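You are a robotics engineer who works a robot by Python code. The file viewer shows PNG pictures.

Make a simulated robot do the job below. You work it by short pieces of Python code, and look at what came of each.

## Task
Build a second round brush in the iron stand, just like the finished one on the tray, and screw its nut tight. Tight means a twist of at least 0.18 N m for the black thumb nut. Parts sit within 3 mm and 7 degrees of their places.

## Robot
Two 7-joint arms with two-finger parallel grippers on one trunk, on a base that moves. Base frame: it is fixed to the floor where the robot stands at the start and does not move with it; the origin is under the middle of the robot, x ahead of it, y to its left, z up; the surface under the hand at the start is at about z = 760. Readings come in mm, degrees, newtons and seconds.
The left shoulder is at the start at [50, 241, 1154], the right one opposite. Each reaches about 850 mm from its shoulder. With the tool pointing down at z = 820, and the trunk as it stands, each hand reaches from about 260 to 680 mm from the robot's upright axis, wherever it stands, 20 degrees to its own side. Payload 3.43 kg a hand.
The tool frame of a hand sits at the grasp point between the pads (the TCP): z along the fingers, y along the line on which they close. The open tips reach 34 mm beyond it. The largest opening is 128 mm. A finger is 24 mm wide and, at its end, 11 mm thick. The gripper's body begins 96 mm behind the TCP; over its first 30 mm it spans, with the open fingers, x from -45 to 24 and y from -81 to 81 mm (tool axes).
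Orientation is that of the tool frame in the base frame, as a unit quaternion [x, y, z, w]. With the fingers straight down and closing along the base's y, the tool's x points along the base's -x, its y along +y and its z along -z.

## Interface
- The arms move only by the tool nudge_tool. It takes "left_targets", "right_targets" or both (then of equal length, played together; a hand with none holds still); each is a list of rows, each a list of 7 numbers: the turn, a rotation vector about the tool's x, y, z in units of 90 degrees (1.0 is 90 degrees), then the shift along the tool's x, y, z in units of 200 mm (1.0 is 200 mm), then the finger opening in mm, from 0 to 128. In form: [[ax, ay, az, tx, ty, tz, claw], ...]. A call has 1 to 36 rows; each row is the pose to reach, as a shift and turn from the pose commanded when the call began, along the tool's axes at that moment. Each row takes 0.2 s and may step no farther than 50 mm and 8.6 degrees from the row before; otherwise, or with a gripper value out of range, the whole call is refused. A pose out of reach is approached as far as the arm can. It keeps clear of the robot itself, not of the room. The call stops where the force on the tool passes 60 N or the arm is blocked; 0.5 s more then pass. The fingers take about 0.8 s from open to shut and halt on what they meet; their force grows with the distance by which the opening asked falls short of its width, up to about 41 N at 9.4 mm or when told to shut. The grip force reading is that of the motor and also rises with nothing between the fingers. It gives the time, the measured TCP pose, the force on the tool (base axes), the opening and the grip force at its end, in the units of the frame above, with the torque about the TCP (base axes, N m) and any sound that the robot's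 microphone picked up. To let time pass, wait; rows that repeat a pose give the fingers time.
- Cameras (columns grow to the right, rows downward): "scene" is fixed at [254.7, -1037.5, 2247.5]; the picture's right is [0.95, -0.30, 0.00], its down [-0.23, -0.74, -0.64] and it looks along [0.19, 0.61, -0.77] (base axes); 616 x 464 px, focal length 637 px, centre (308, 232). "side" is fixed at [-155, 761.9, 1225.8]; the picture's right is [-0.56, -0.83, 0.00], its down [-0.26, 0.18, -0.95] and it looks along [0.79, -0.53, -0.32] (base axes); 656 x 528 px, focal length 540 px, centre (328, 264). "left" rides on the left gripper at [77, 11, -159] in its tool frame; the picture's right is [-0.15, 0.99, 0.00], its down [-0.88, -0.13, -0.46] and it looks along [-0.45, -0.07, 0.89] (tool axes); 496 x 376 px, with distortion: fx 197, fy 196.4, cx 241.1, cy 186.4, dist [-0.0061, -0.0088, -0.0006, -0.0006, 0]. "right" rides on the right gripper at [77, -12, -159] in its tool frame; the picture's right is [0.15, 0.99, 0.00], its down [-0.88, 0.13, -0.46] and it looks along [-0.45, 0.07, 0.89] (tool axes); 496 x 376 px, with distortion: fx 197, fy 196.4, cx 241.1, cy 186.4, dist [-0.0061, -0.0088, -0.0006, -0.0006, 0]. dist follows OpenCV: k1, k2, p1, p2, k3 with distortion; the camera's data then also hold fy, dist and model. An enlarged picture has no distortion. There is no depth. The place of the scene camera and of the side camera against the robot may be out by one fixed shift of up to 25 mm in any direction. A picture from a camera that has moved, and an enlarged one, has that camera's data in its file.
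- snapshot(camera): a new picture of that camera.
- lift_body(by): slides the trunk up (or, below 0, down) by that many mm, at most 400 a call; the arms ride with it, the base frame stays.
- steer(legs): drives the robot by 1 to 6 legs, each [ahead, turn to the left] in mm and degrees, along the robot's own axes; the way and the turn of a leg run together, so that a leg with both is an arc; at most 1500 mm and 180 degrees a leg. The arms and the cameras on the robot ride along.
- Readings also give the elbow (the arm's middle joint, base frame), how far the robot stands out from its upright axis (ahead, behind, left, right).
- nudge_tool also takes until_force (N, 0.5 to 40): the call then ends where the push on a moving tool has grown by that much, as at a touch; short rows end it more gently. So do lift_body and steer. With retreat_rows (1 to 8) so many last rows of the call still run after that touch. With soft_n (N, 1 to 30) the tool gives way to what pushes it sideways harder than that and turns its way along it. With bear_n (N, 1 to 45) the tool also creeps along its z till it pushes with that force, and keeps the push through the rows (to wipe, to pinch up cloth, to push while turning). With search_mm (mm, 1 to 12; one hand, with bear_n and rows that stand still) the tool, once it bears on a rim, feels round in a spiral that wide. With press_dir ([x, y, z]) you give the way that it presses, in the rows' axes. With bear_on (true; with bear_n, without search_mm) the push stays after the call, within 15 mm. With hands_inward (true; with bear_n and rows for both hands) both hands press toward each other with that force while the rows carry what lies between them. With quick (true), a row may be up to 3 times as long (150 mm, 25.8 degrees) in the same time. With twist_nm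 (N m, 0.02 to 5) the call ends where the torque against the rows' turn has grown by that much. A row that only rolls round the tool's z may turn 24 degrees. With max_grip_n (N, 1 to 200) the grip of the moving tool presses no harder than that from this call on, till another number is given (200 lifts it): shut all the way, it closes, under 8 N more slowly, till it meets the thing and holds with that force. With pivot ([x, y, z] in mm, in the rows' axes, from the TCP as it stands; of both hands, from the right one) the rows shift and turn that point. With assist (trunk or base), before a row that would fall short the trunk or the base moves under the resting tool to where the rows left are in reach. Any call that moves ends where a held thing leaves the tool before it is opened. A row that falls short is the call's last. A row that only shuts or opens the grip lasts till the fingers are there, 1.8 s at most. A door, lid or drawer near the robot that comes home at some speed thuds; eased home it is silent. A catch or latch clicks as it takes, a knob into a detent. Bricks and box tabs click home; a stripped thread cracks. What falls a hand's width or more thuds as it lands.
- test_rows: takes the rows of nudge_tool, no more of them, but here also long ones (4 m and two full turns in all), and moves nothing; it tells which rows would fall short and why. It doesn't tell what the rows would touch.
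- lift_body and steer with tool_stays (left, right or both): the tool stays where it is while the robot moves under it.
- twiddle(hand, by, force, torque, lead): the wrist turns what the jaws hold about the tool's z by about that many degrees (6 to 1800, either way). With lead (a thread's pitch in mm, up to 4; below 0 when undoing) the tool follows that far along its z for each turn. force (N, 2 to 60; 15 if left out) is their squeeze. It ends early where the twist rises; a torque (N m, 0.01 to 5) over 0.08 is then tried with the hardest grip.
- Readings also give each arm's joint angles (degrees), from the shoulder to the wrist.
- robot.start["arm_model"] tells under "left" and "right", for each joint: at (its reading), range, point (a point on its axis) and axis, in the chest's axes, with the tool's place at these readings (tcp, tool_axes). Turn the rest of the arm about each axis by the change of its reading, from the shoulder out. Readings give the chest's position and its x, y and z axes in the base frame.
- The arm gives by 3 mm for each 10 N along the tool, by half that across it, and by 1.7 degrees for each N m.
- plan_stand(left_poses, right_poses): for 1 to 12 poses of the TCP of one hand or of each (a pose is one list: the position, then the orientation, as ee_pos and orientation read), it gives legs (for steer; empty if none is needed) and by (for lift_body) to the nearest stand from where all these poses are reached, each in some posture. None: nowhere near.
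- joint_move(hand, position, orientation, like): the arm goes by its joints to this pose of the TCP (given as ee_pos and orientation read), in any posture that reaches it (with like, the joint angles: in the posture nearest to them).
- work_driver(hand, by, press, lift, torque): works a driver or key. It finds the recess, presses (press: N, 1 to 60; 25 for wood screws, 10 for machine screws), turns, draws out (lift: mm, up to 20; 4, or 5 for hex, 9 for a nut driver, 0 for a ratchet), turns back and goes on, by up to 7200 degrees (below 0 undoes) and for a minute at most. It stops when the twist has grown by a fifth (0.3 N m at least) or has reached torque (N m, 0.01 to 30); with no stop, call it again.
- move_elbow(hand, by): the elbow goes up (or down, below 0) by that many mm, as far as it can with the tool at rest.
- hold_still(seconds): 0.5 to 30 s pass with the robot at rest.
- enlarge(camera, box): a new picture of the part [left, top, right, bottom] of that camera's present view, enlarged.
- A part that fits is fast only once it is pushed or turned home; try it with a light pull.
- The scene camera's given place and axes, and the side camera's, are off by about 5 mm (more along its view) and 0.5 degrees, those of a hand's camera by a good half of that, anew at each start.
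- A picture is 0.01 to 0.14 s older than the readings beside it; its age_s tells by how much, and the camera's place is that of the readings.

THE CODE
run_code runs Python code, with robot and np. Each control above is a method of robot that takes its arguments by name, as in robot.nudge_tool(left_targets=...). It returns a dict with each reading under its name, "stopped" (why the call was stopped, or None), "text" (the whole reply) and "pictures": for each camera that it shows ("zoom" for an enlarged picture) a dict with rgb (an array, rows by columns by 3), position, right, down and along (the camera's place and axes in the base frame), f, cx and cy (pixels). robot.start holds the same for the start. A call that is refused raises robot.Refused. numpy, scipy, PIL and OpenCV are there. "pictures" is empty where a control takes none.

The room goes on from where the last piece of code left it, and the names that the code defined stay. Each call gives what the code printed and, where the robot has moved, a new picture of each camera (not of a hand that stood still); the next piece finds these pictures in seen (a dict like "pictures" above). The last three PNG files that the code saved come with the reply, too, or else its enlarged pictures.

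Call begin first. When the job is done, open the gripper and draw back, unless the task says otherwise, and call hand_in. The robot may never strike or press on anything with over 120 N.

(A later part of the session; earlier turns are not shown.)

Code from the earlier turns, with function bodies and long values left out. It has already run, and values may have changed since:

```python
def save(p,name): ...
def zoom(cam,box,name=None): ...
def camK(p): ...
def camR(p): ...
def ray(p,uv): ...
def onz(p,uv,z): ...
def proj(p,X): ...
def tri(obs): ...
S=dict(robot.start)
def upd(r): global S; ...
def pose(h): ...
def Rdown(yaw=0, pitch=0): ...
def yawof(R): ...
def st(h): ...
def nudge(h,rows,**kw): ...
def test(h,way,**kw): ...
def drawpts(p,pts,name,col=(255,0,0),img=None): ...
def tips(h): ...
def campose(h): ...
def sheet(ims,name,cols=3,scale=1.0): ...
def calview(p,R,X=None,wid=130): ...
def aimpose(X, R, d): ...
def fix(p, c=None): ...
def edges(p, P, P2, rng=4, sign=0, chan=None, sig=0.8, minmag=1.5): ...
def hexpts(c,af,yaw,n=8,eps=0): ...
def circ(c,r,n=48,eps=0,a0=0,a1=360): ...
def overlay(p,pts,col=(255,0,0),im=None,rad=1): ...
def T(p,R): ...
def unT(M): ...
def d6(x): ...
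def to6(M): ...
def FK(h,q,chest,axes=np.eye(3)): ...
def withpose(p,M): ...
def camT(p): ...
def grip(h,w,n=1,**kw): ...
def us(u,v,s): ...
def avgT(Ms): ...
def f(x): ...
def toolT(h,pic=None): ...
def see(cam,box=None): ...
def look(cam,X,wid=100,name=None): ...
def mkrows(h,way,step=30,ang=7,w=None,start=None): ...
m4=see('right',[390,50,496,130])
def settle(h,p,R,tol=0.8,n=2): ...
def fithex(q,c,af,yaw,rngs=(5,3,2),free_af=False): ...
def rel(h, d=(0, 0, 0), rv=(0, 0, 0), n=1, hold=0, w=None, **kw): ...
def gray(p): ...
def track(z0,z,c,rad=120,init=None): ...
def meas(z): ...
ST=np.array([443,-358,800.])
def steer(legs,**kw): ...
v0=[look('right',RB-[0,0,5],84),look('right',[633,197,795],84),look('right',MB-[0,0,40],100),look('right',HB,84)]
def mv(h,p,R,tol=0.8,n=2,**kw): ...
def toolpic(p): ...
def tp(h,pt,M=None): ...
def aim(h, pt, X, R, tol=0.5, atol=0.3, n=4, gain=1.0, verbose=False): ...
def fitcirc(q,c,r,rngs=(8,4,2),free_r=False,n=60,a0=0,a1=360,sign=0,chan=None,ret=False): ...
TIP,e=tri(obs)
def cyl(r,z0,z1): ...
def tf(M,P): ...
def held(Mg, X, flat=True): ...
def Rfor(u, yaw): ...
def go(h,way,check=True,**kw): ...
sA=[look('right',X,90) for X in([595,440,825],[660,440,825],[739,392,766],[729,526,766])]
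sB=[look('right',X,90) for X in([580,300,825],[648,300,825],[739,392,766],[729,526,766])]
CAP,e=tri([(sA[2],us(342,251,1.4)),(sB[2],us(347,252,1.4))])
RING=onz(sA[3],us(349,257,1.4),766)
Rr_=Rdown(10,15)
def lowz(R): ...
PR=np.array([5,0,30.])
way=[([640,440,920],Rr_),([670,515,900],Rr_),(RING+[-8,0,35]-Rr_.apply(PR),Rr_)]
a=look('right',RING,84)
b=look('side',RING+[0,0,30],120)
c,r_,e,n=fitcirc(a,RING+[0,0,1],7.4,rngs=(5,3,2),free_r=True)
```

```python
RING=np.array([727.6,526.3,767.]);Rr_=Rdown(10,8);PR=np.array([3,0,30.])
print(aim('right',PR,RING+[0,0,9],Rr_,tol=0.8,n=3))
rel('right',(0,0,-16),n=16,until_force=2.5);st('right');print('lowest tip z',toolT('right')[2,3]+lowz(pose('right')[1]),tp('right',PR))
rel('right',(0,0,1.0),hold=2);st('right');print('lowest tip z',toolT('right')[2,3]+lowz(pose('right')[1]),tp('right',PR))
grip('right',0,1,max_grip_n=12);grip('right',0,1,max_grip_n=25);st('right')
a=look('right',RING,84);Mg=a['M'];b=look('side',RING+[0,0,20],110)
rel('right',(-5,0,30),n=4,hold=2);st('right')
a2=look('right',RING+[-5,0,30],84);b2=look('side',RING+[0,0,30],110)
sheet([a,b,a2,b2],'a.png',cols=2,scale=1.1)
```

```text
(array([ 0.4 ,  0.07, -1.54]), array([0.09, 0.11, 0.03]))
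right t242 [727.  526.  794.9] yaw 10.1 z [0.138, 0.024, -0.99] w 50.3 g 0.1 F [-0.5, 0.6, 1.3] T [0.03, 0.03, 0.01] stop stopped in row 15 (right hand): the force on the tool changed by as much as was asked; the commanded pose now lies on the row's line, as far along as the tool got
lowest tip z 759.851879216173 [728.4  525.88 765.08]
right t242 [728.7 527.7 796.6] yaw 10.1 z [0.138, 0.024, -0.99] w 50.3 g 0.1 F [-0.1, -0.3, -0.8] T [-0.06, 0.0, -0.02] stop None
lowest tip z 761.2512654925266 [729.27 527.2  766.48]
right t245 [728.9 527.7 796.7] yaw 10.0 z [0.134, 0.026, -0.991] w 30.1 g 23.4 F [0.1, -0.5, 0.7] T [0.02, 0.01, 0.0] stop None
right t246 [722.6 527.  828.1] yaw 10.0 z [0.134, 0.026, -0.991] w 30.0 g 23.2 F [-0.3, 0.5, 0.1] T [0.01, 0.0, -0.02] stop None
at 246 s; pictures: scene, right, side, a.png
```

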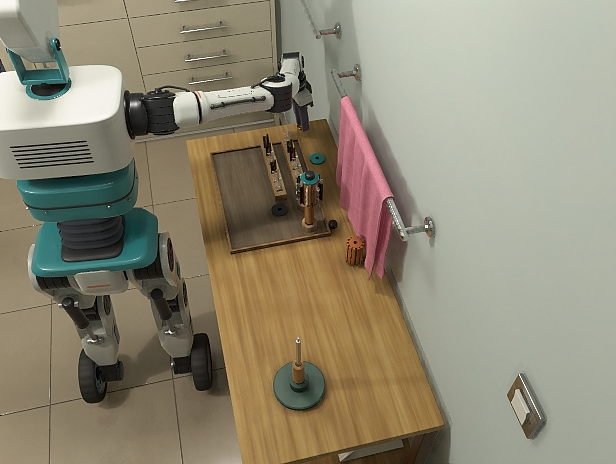

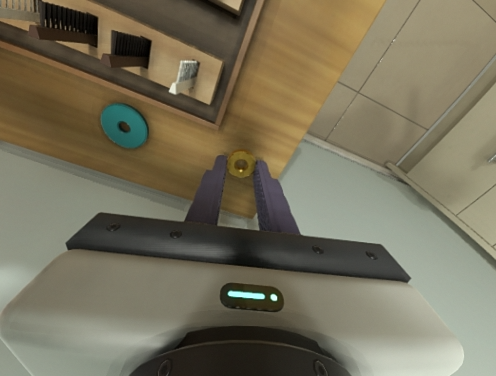

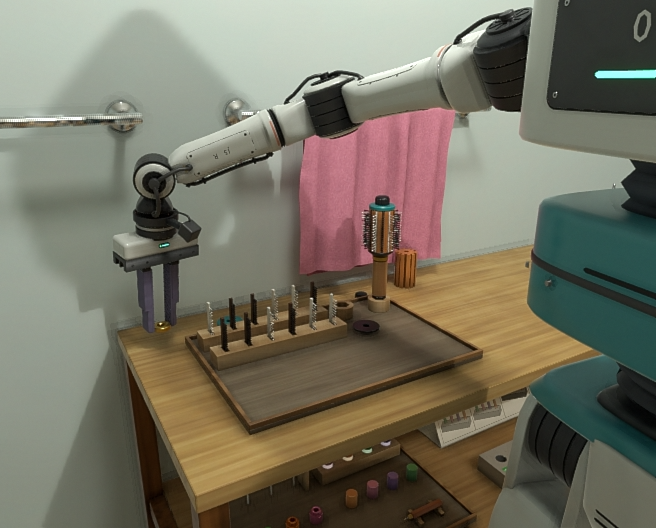

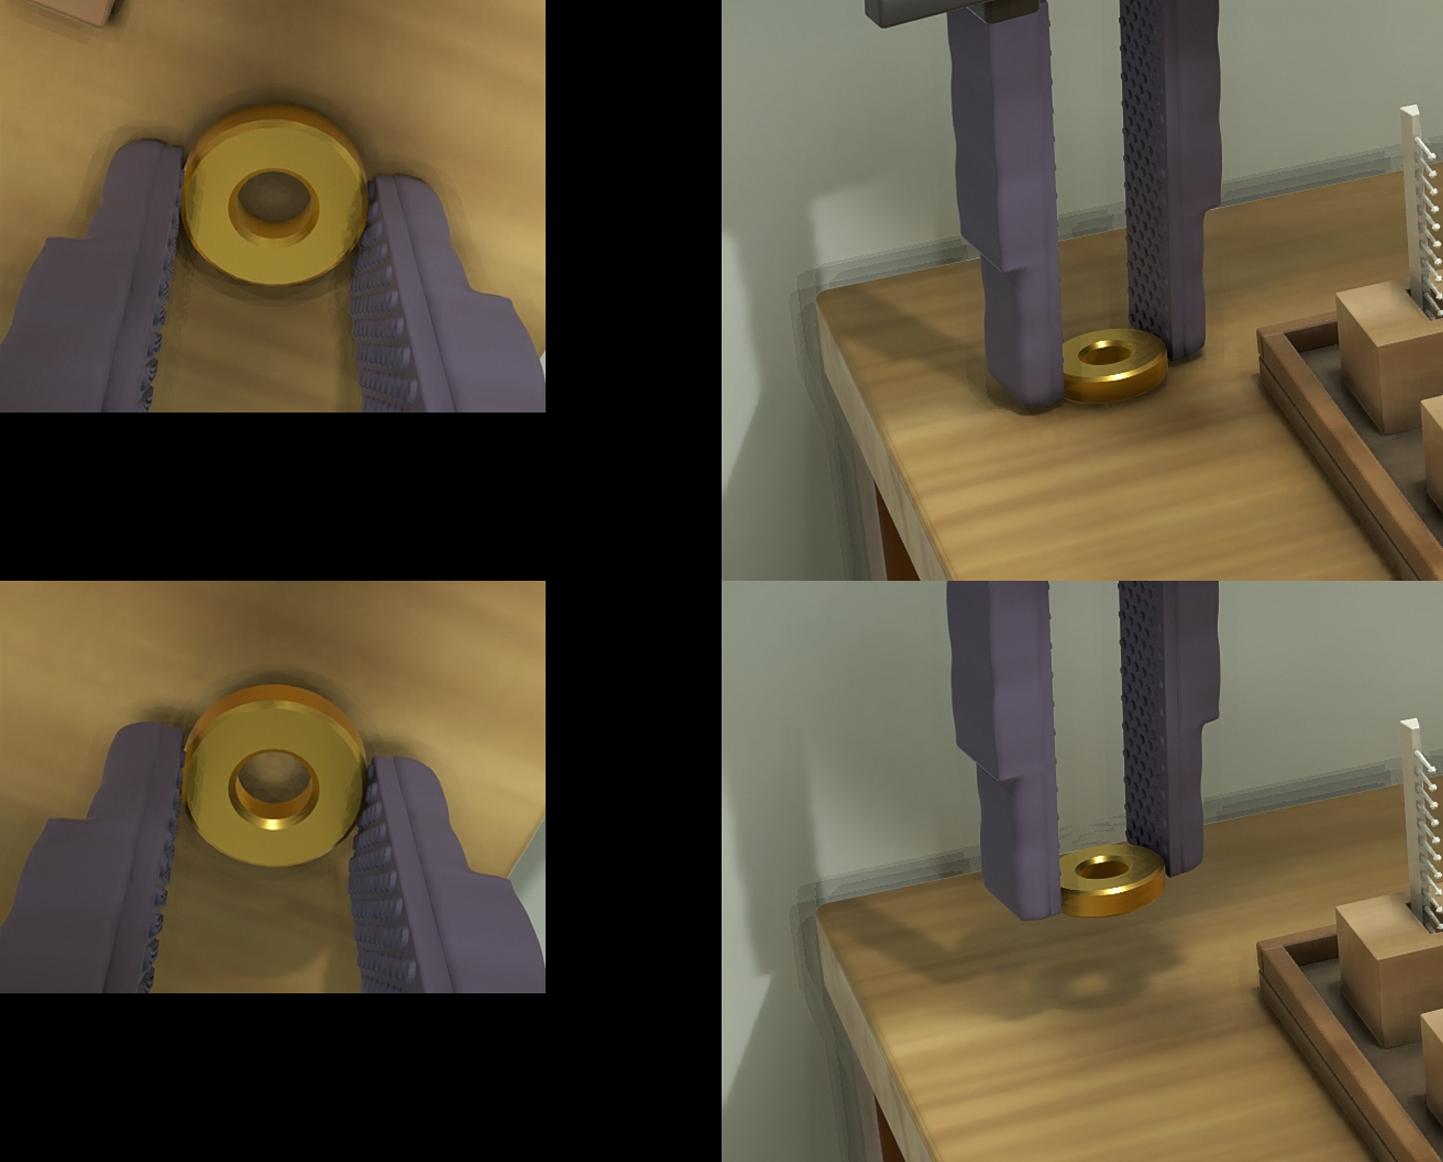

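```python
c,r_,e,n=fitcirc(a,[728,527.3,767.5],7.4,rngs=(8,4,2),free_r=True);print(c,r_,e)
FP,UP=held(Mg,[c[0],c[1],760]);print(FP,UP)
def turnto(hd):
    d=hd-S['robot x, y, heading'][2]
    if abs(d)>1.5: steer([[0,float(d)]])
go('right',[([670,520,870],Rr_),([610,490,950],Rr_),([500,465,1070],Rdown(25,8))],step=25);st('right')
turnto(15)
Rh=Rfor(UP,-60)
go('right',[(TIP+[10,80,45]-Rh.apply(FP),Rh),(TIP+[0,0,25]-Rh.apply(FP),Rh)],hold=2);st('right');print(S['right_joint angles'])
a=look('right',TIP+[0,0,10],84);b=look('scene',TIP+[0,0,10],80)
sheet([overlay(a,np.r_[[TIP,tp('right',FP,a['M'])],circ(tp('right',FP+7.5*UP,a['M']),7.4)],rad=1.5),b],'a.png',scale=1.5)
```

```text
[727.44 526.62 767.5 ] 7.481181043824619 0.05966006815561883
[ 5.98  0.   36.23] [-0.14  0.   -0.99]
right t249 [ 497.8  466.8 1067.4] yaw 25.1 z [0.127, 0.053, -0.99] w 30.0 g 23.5 F [0.3, -0.5, -0.3] T [-0.04, 0.01, 0.02] stop None
base [25.9, 203.3, 16.0] None [466.0, 280.0, 559.0, 613.0]
right t255 [ 444.8 -358.8 1060.6] yaw -60.2 z [0.069, -0.12, -0.99] w 30.0 g 23.4 F [-0.7, 0.8, 0.5] T [0.01, 0.04, -0.02] stop None
[74.0, 112.4, -68.6, 97.3, -90.2, 92.1, -118.0]
at 255 s; pictures: scene, right, left, side, a.png
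```

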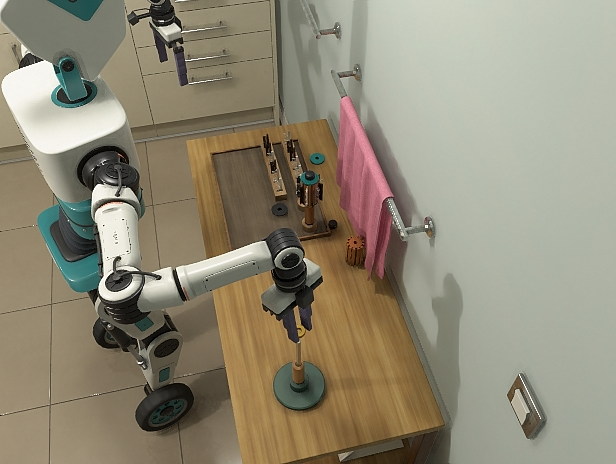

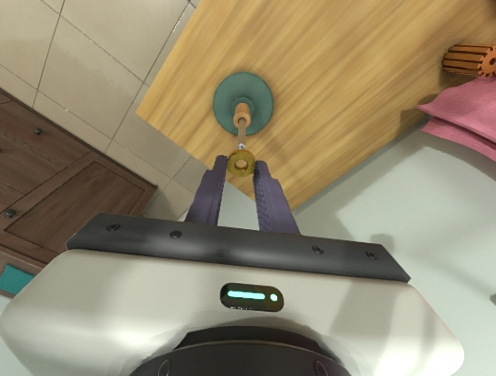

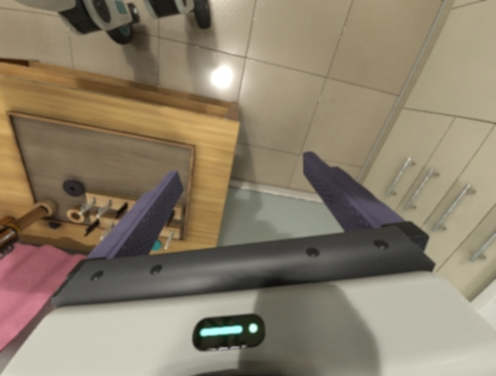

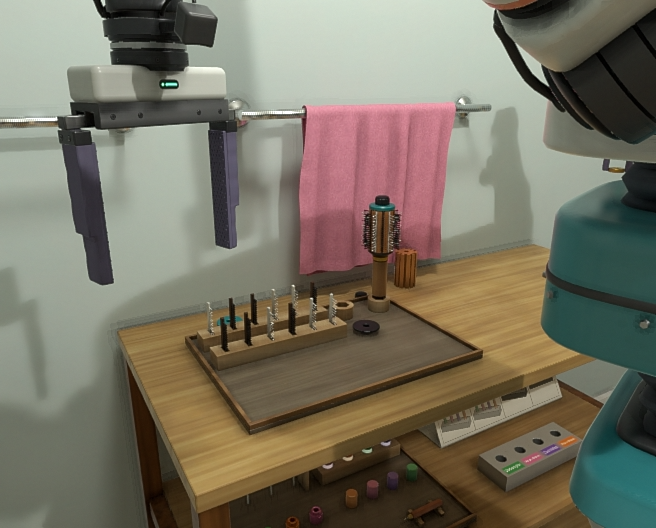

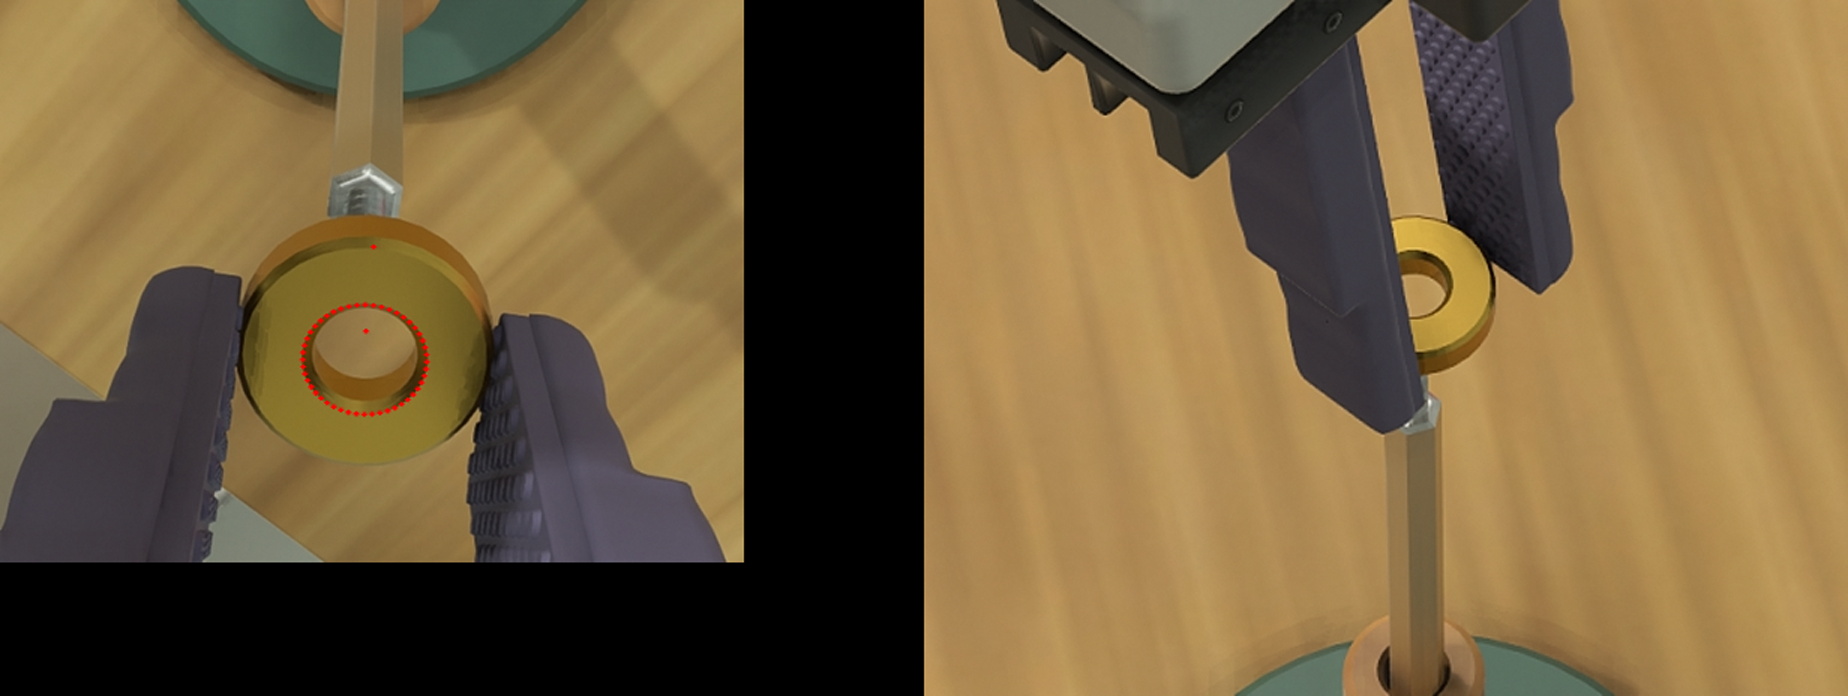

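```python
X=onz(a,us(365,200,1.5),987.5);print(X,tp('right',FP,a['M']))
print(aim('right',FP,[X[0],X[1],TIP[2]+3],Rh,tol=0.7,n=3))
a=look('right',TIP,84)
rel('right',(0,0,-28),n=14,until_force=3);st('right');print(tp('right',FP))
a2=look('right',TIP-[0,0,20],84)
if not S['stopped']:
    rel('right',(0,0,-88),n=22,until_force=3);st('right');print(tp('right',FP))
b=look('scene',TIP-[0,0,70],90)
sheet([a,a2,b],'a.png',scale=1.0)
```

```text
[ 442.07 -357.48  987.5 ] [ 443.4  -357.74 1024.22]
(array([-0.62,  0.03, -1.13]), array([ 0.19, -0.05,  0.24]))
right t261 [ 443.3 -358.9 1012.5] yaw -60.3 z [0.066, -0.121, -0.99] w 30.0 g 23.4 F [-0.1, -0.1, -1.1] T [-0.01, 0.01, -0.01] stop None
[ 442.47 -358.29  976.31]
right t266 [ 444.3 -358.9  925.6] yaw -60.3 z [0.066, -0.121, -0.99] w 30.0 g 22.9 F [0.3, 0.4, -0.3] T [0.02, -0.01, 0.01] stop None
[ 443.86 -357.79  888.52]
at 266 s; pictures: scene, right, side, a.png
```

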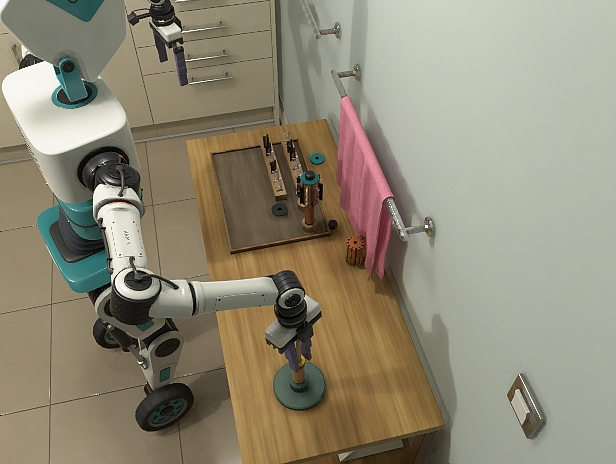

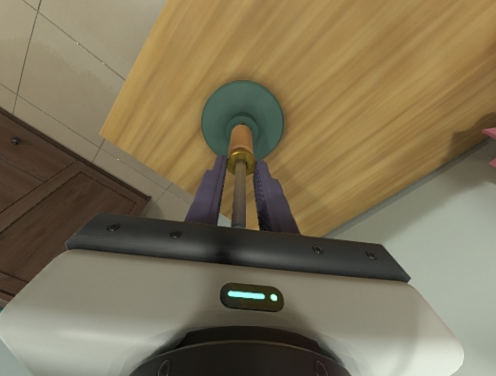

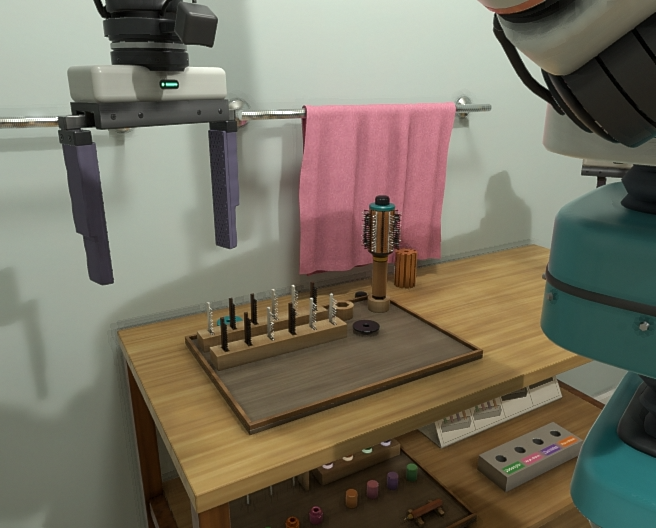

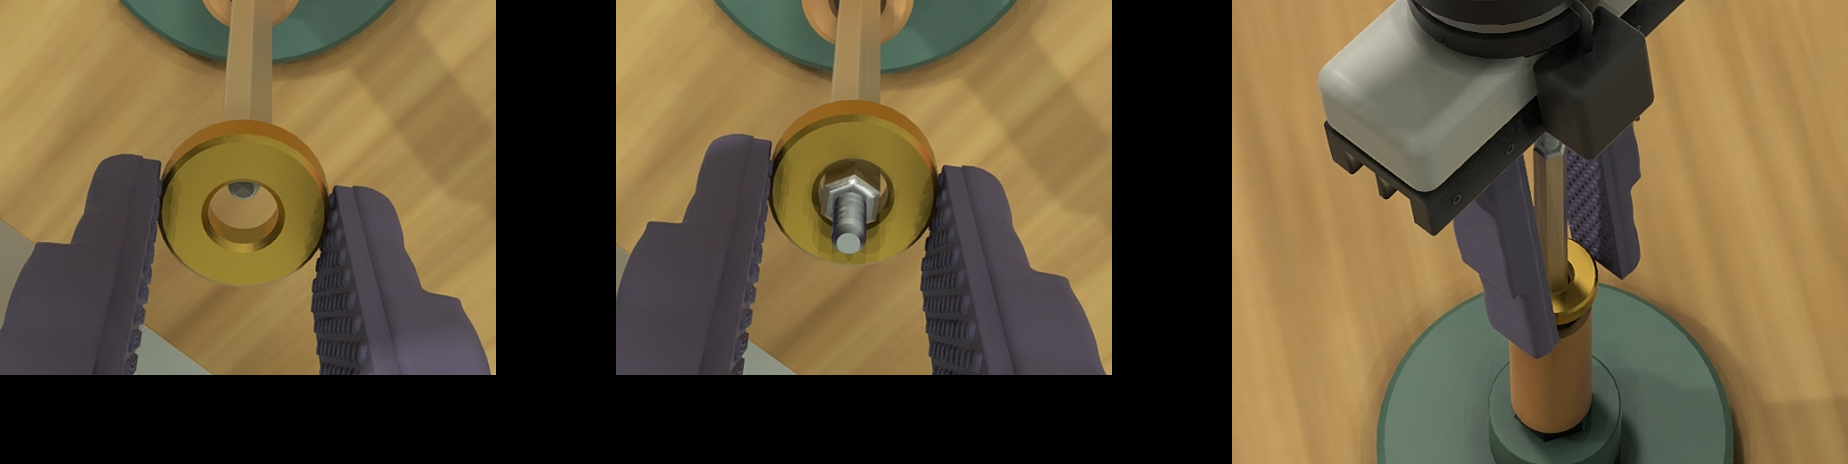

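```python
rel('right',(0,0,-18),n=12,until_force=3);st('right');print(tp('right',FP))
grip('right',36,1,max_grip_n=200);grip('right',55,1)
rel('right',(0,0,150),n=10,until_force=4,hold=1);st('right')
a=look('right',ST+[0,0,100],84)
go('right',[([470,-110,1070],Rdown(-60,8))]);turnto(50);st('right')
CUP=np.array([554.8,203.7,778.]);Rc=Rdown(-60,8)
go('right',[([520,200,1060],Rc),([540,215,920],Rc),(CUP+[-3,5,45]-Rc.apply(PR),Rc)],w=66,hold=2,step=25);st('right');print(S['right_joint angles'])
b=look('right',CUP,110);c=look('side',CUP+[20,0,60],160)
sheet([a,b,c],'a.png',scale=1.0)
```

```text
right t268 [ 442.9 -356.7  916. ] yaw -60.2 z [0.065, -0.123, -0.99] w 30.0 g 23.3 F [0.0, -0.5, -0.1] T [-0.01, -0.02, 0.02] stop stopped in row 7 (right hand): the force on the tool changed by as much as was asked; the commanded pose now lies on the row's line, as far along as the tool got
[ 442.64 -356.77  879.7 ]
right t276 [ 443.2 -357.8 1066.2] yaw -60.2 z [0.068, -0.113, -0.991] w 54.8 g 0.0 F [0.0, -0.3, -0.7] T [-0.04, 0.01, 0.01] stop None
base [29.8, 206.0, 50.8] None [465.0, 280.0, 559.0, 613.0]
right t280 [ 570.4  199.4 1070.5] yaw -25.0 z [0.124, -0.058, -0.991] w 54.8 g 0.0 F [-0.3, -0.2, -0.1] T [0.0, -0.06, -0.02] stop None
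right t284 [549.9 209.2 850.5] yaw -59.9 z [0.07, -0.118, -0.99] w 65.7 g 0.2 F [-0.4, 0.7, -0.8] T [0.02, 0.02, -0.01] stop None
[46.0, 78.1, -69.7, 116.7, -112.4, 80.5, -28.8]
at 284 s; pictures: scene, right, left, side, a.png
```

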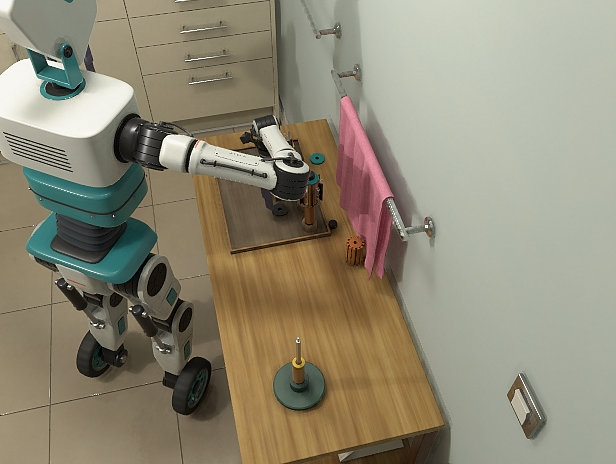

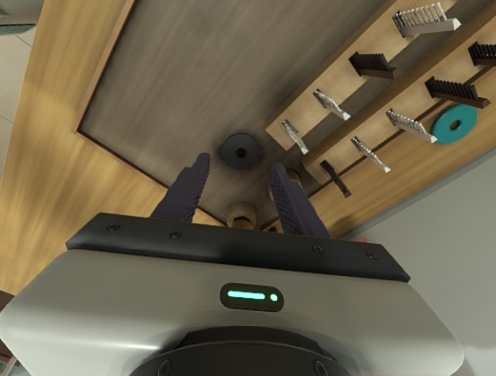

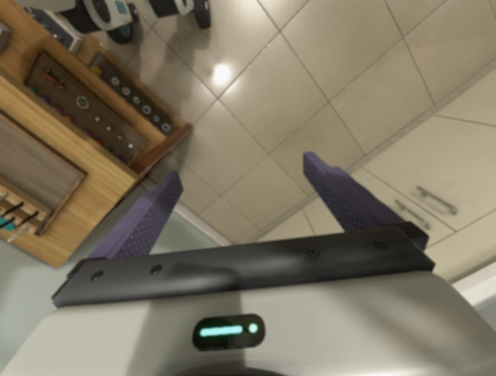

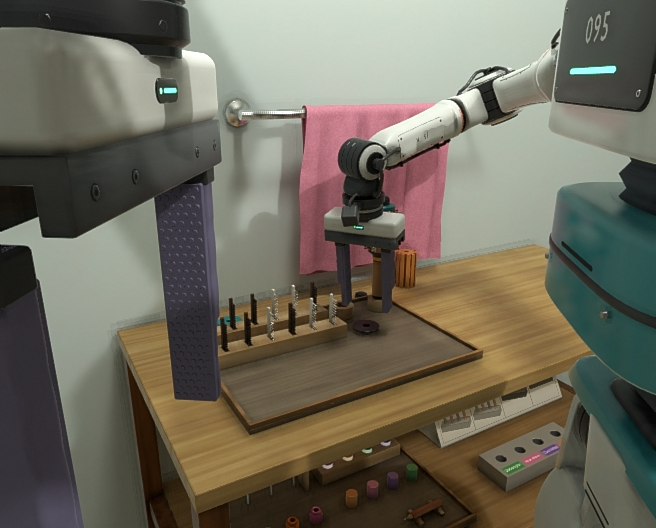

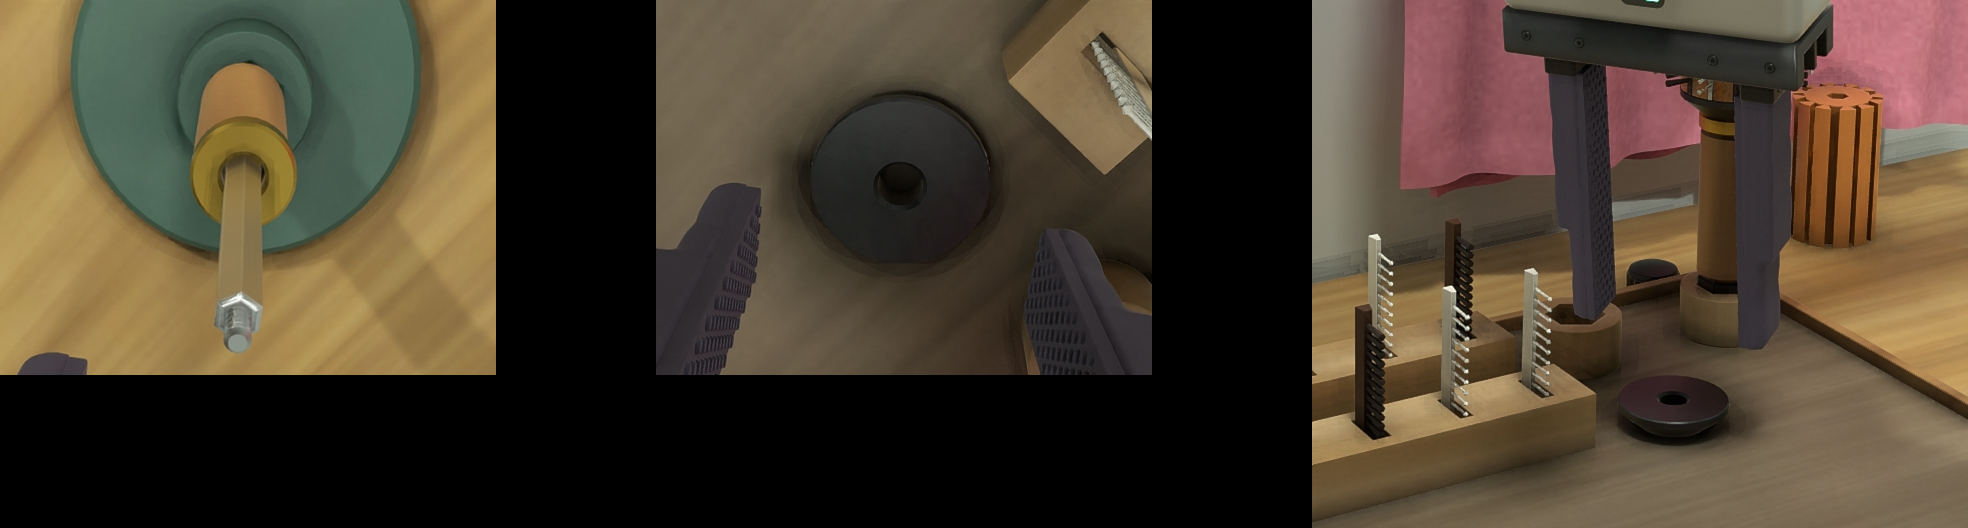

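```python
X,e=tri([(b,(244,186)),(v0[1],us(1154-645,87,1.3)),(m4,us(935-694,789-526,1.4))]);print(X,e)
c1,r1,e1,n1_=fitcirc(b,X,7.4,rngs=(5,3,2),free_r=True);c2,r2,e2,_=fitcirc(b,X-[0,0,1],25,rngs=(6,3,2),free_r=True);print(c1,r1,e1,c2,r2,e2)
print('rack corners',tri([(b,(351,79)),(sB[0],us(36,204,1.4))]) , onz(b,(351,79),792),onz(b,(448,173),792),onz(sB[0],us(36,204,1.4),792))
print(tri([(b,(448,173)),(sB[0],us(36,204,1.4))]))
Mf=T(X-[0,0,2]-Rc.apply(PR),Rc)
print(tf(Mf,[[x,y,34] for x in(-12,12) for y in(31,43)]))
```

```text
[553.66 203.82 779.97] [1.02, 0.56, 0.47]
[552.64 203.97 779.97] 7.4489663448985555 0.04619966037792596 [553.1  203.42 778.97] 24.687917359497657 0.3092546863753275
rack corners (array([ 201.97,  490.23, 1996.41]), [3.13, 3.13]) [551.95 247.3  792.  ] [588.03 244.64 792.  ] [589.04 245.22 792.  ]
(array([591.27, 243.47, 785.  ]), [0.34, 0.34])
[[588.21 205.97 776.1 ]
 [598.61 211.97 776.1 ]
 [576.33 226.55 772.76]
 [586.72 232.55 772.76]]
at 284 s; pictures: none, as the robot has not moved
```

```python
CUP=np.array([553.0,203.8,779.5])
go('right',[(CUP+[0,0,12]-Rc.apply(PR),Rc)],w=62,step=10,until_force=3,hold=1)
print(aim('right',PR,CUP+[0,0,8],Rc,tol=0.8,n=2))
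rel('right',(0,0,-13),n=6,until_force=3,hold=2);st('right');print('lowest tip z',toolT('right')[2,3]+lowz(pose('right')[1]),tp('right',PR))
grip('right',0,1,max_grip_n=12);grip('right',0,1,max_grip_n=25);st('right')
a=look('right',CUP,90);Mg=a['M'];b=look('side',CUP+[0,0,10],100)
rel('right',(0,0,40),n=6,hold=2);st('right')
a2=look('right',CUP+[0,0,40],90);b2=look('side',CUP+[0,0,40],100)
sheet([a,b,a2,b2],'a.png',cols=2,scale=1.1)
```

```text
(array([-0.28,  0.2 , -1.34]), array([-0.08, -0.02, -0.14]))
right t288 [553.  202.7 805.3] yaw -60.4 z [0.07, -0.122, -0.99] w 61.8 g 0.0 F [0.5, -0.2, -0.3] T [0.01, 0.04, 0.04] stop None
lowest tip z 769.7855358332317 [553.88 201.6  775.03]
right t290 [552.9 202.7 805.2] yaw -60.4 z [0.07, -0.122, -0.99] w 48.3 g 22.5 F [-0.1, 0.4, -1.0] T [-0.03, 0.02, -0.02] stop None
right t292 [553.2 203.  846. ] yaw -60.4 z [0.07, -0.122, -0.99] w 48.3 g 22.6 F [-0.4, -1.3, 0.5] T [0.01, 0.03, -0.03] stop None
at 292 s; pictures: scene, right, side, a.png
```

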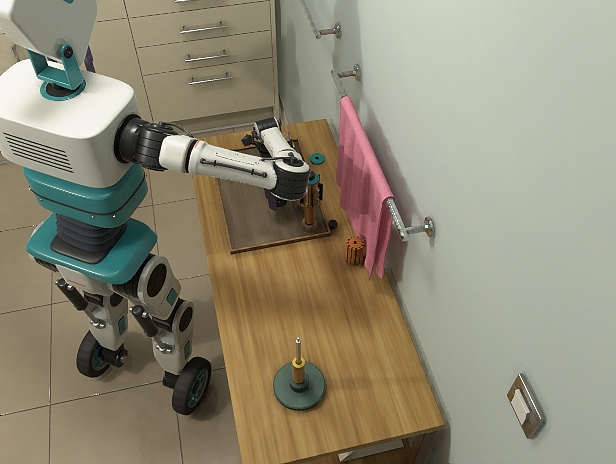

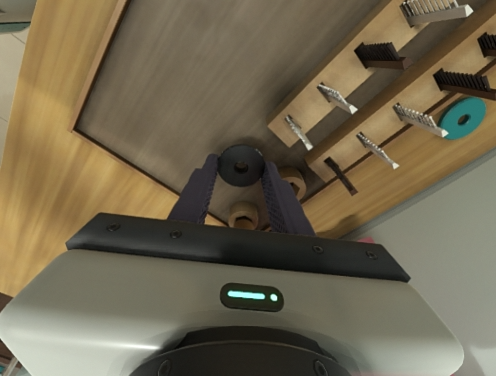

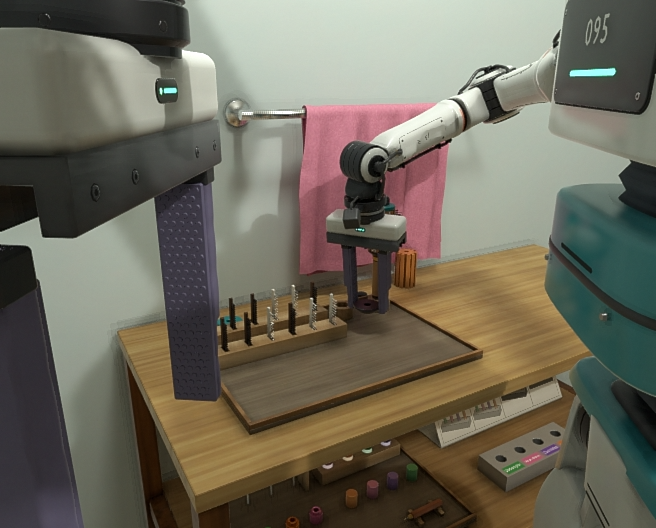

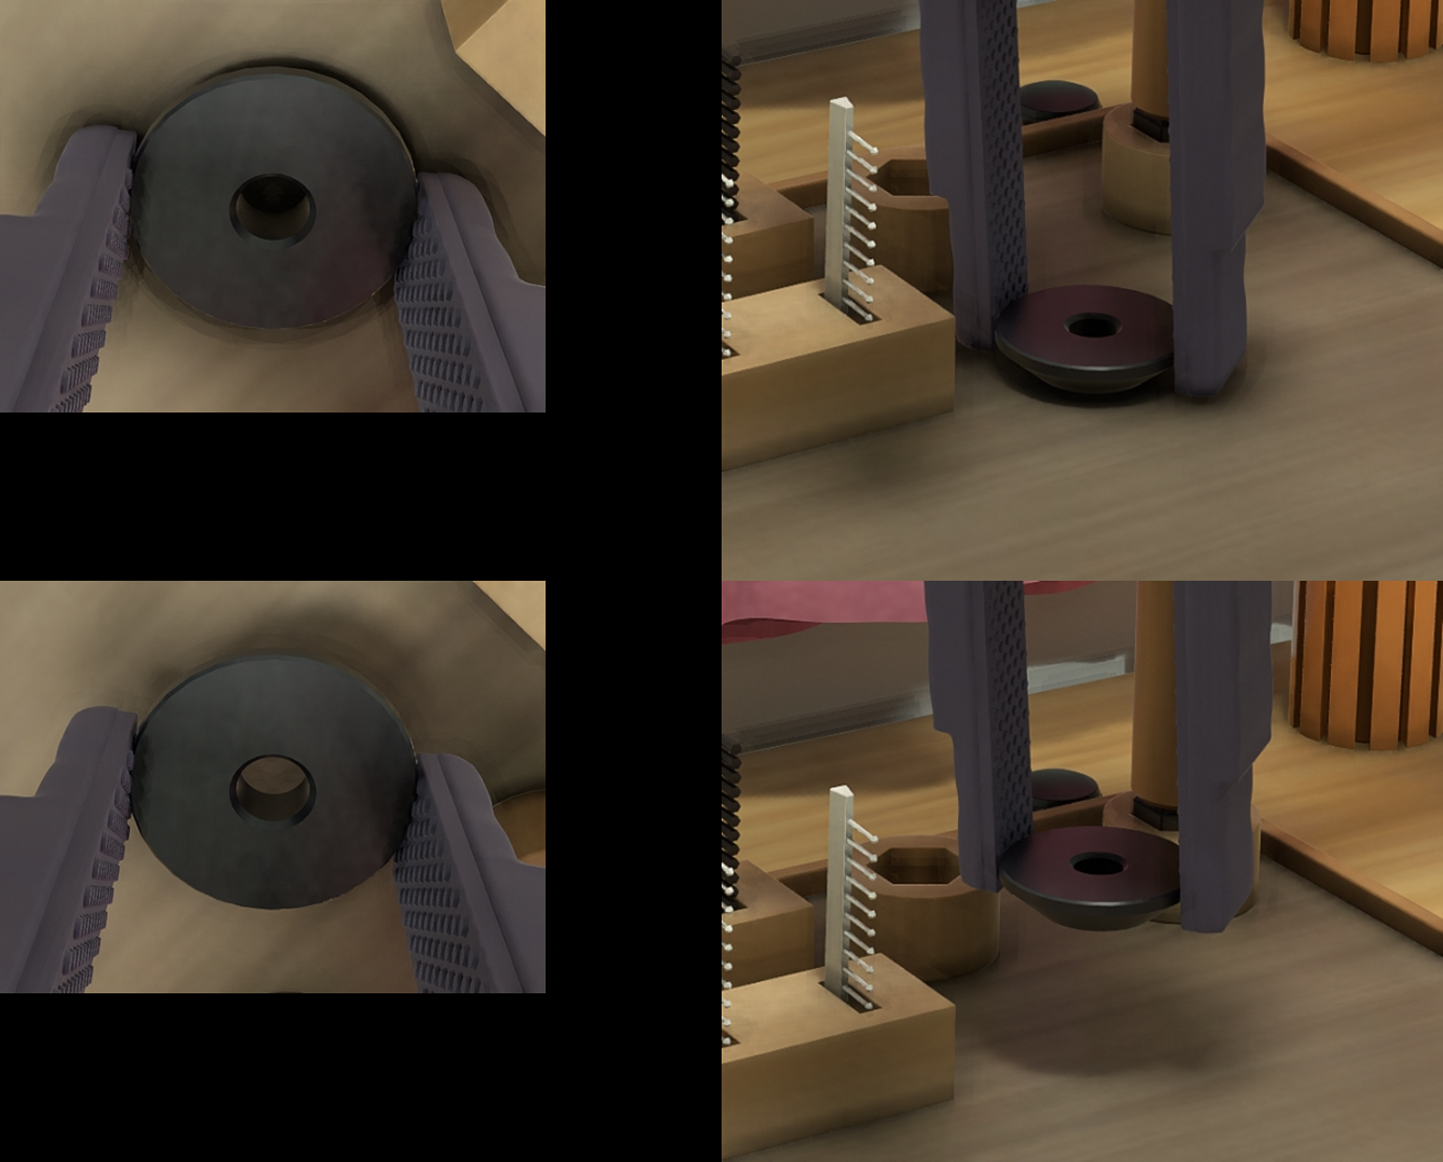

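```python
c,r_,e,n=fitcirc(a,[553.5,203.5,779.5],7.4,rngs=(8,4,2),free_r=True);print(c,r_,e)
FP,UP=held(Mg,[c[0],c[1],766.5]);print(FP,UP)
go('right',[([530,215,920],Rc),([530,200,1080],Rdown(-30,8))],step=25);st('right')
turnto(15)
Rh=Rfor(UP,-60);TIP=np.array([442.8,-357.4,1000.8])
go('right',[(TIP+[10,80,45]-Rh.apply(FP),Rh),(TIP+[0,0,40]-Rh.apply(FP),Rh)],hold=2);st('right');print(S['right_joint angles'])
a=look('right',TIP+[0,0,10],84);b=look('scene',TIP+[0,0,10],80)
sheet([overlay(a,np.r_[[TIP,TIP-[0,0,13],TIP-[0,0,60],tp('right',FP,a['M'])],circ(tp('right',FP+13*UP,a['M']),7.4)],rad=1.5),b],'a.png',scale=1.5)
```

```text
[552.78 203.31 779.5 ] 7.479260390214458 0.056896163903248365
[ 5.45  0.   37.73] [-0.14  0.   -0.99]
right t295 [ 532.8  199.6 1080.1] yaw -29.9 z [0.118, -0.075, -0.99] w 48.3 g 22.2 F [1.2, 0.6, -1.1] T [-0.01, -0.01, 0.0] stop None
base [27.3, 204.4, 14.4] None [466.0, 280.0, 559.0, 613.0]
right t299 [ 444.1 -358.7 1079.9] yaw -60.2 z [0.069, -0.123, -0.99] w 48.3 g 22.6 F [0.4, 0.3, -0.3] T [-0.01, 0.02, 0.0] stop None
[66.1, 110.6, -58.7, 96.0, -88.1, 94.1, -117.9]
at 299 s; pictures: scene, right, left, side, a.png
```

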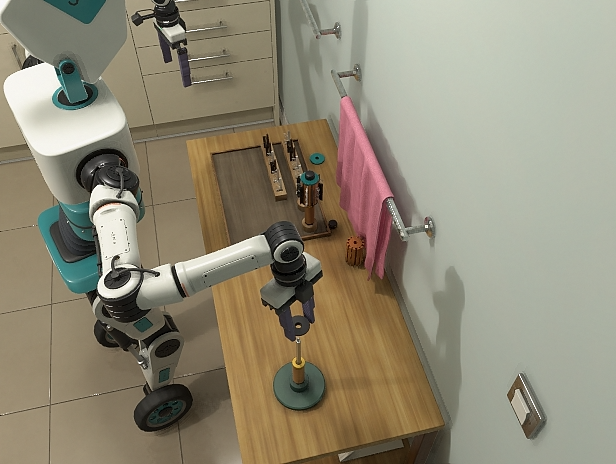

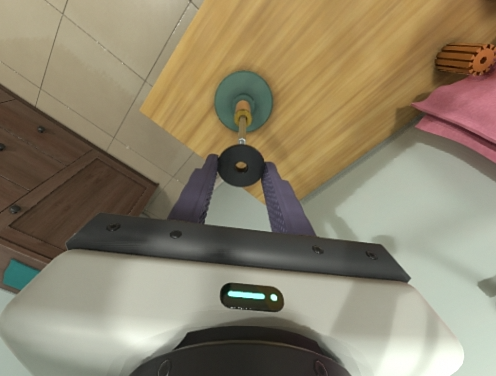

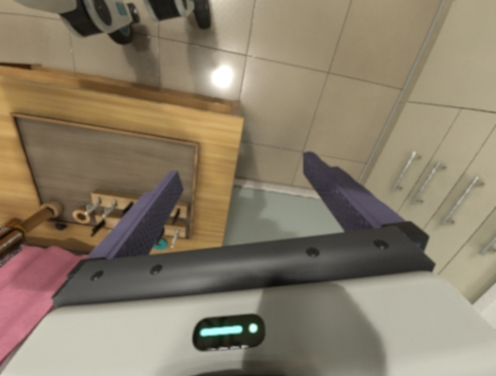

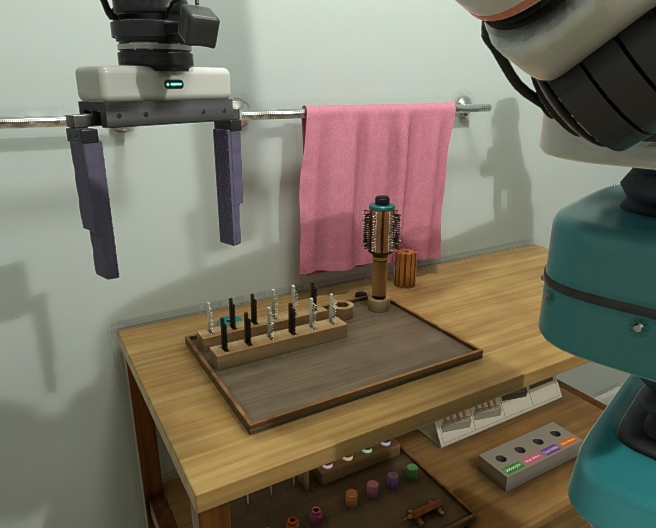

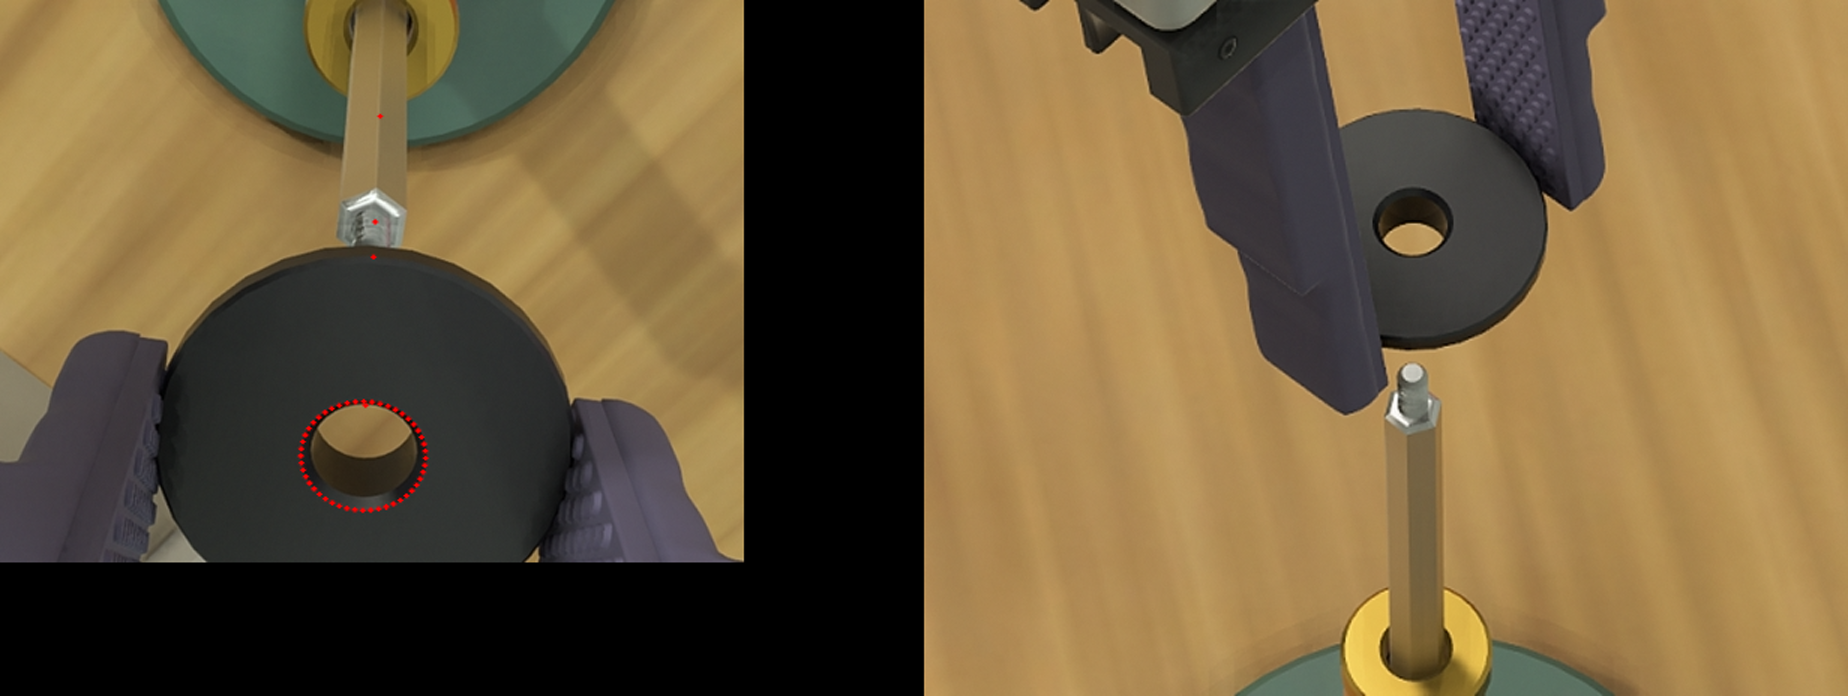

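```python
X=onz(a,us(372,221,1.5),987.5);print(X)
print(aim('right',FP,[X[0],X[1],TIP[2]+3],Rh,tol=0.7,n=3))
rel('right',(0,0,-32),n=16,until_force=3);st('right');print(tp('right',FP))
a2=look('right',TIP-[0,0,20],84)
if not S['stopped']:
    rel('right',(0,0,-76),n=19,until_force=3);st('right');print(tp('right',FP))
if not S['stopped']:
    rel('right',(0,0,-16),n=12,until_force=3);st('right');print(tp('right',FP))
b=look('scene',TIP-[0,0,90],90)
sheet([a2,b],'a.png',scale=1.0)
```

```text
[ 442.51 -357.7   987.5 ]
(array([-0.49, -0.28, -0.28]), array([-0.08,  0.06, -0.1 ]))
right t303 [ 441.8 -355.6 1023.9] yaw -59.9 z [0.07, -0.119, -0.99] w 48.3 g 22.7 F [0.7, -0.2, 0.7] T [0.02, 0.02, -0.03] stop stopped in row 11 (right hand): the force on the tool changed by as much as was asked; the commanded pose now lies on the row's line, as far along as the tool got
[ 441.89 -355.46  985.86]
at 303 s; pictures: scene, right, side, a.png
```

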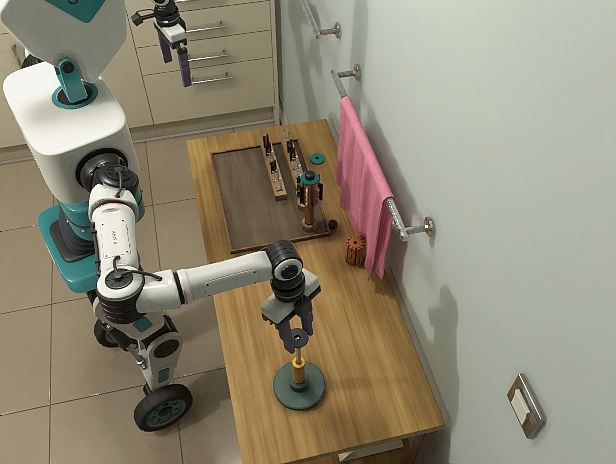

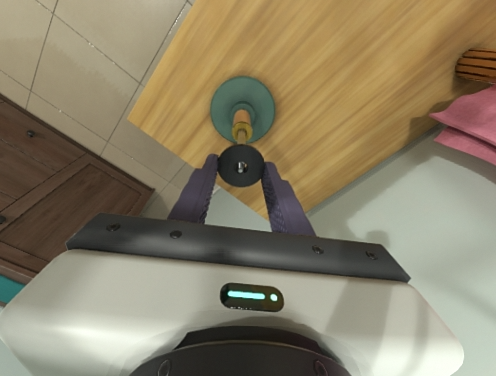

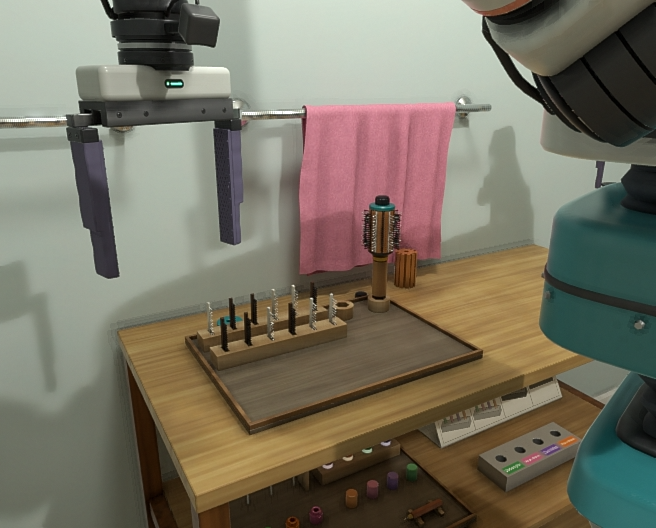

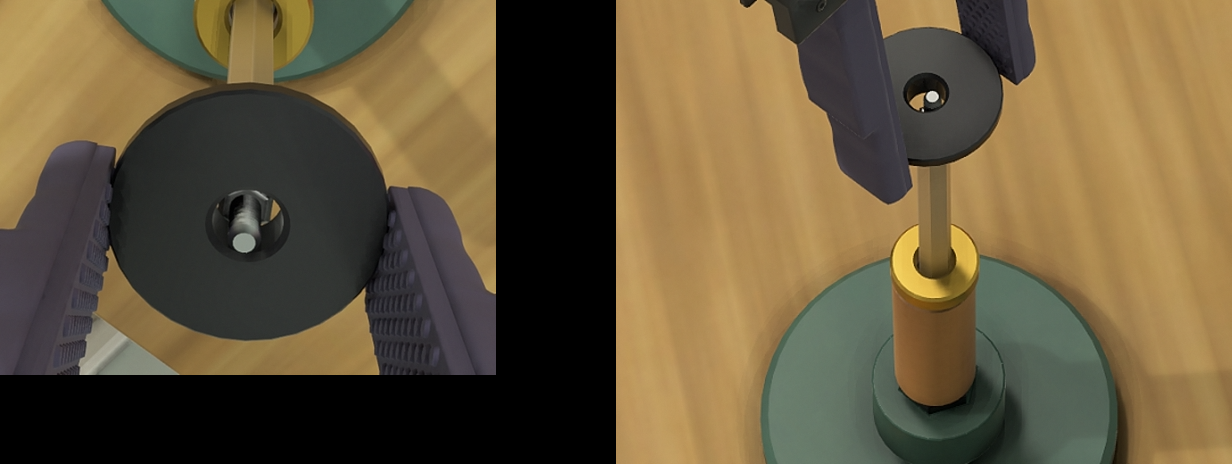

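```python
tipseen=onz(a2,(243,243),1000.8);d=tipseen-tp('right',FP+13*UP,a2['M']);print(tipseen,d)
rel('right',(d[0]*0.8,d[1]*0.8,1.5),hold=2);print(tp('right',FP))
rel('right',(0,0,-16),n=12,until_force=3);st('right');print(tp('right',FP))
if not S['stopped']:
    rel('right',(0,0,-76),n=19,until_force=3);st('right');print(tp('right',FP))
if not S['stopped']:
    rel('right',(0,0,-16),n=12,until_force=3);st('right');print(tp('right',FP))
a2=look('right',tp('right',FP),84);b=look('scene',TIP-[0,0,90],90)
sheet([a2,b],'a.png',scale=1.0)
```

```text
[ 442.94 -357.87 1000.8 ] [ 0.99 -2.37  1.91]
[ 441.38 -357.96  987.21]
right t307 [ 443.  -357.  1008.3] yaw -59.8 z [0.071, -0.117, -0.991] w 48.3 g 22.4 F [0.4, -1.0, 0.2] T [0.01, -0.02, -0.03] stop None
[ 442.72 -357.19  970.51]
right t311 [ 441.7 -357.3  933.6] yaw -59.8 z [0.068, -0.117, -0.991] w 48.3 g 22.4 F [0.8, -0.7, -0.6] T [0.01, -0.01, -0.03] stop None
[ 441.67 -357.26  895.5 ]
right t313 [ 442.5 -357.5  925.1] yaw -59.8 z [0.071, -0.117, -0.991] w 48.0 g 22.2 F [-0.9, -0.5, 0.0] T [-0.04, 0.02, 0.0] stop stopped in row 10 (right hand): the force on the tool changed by as much as was asked; the commanded pose now lies on the row's line, as far along as the tool got
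[ 442.6  -357.52  886.87]
at 313 s; pictures: scene, right, side, a.png
```

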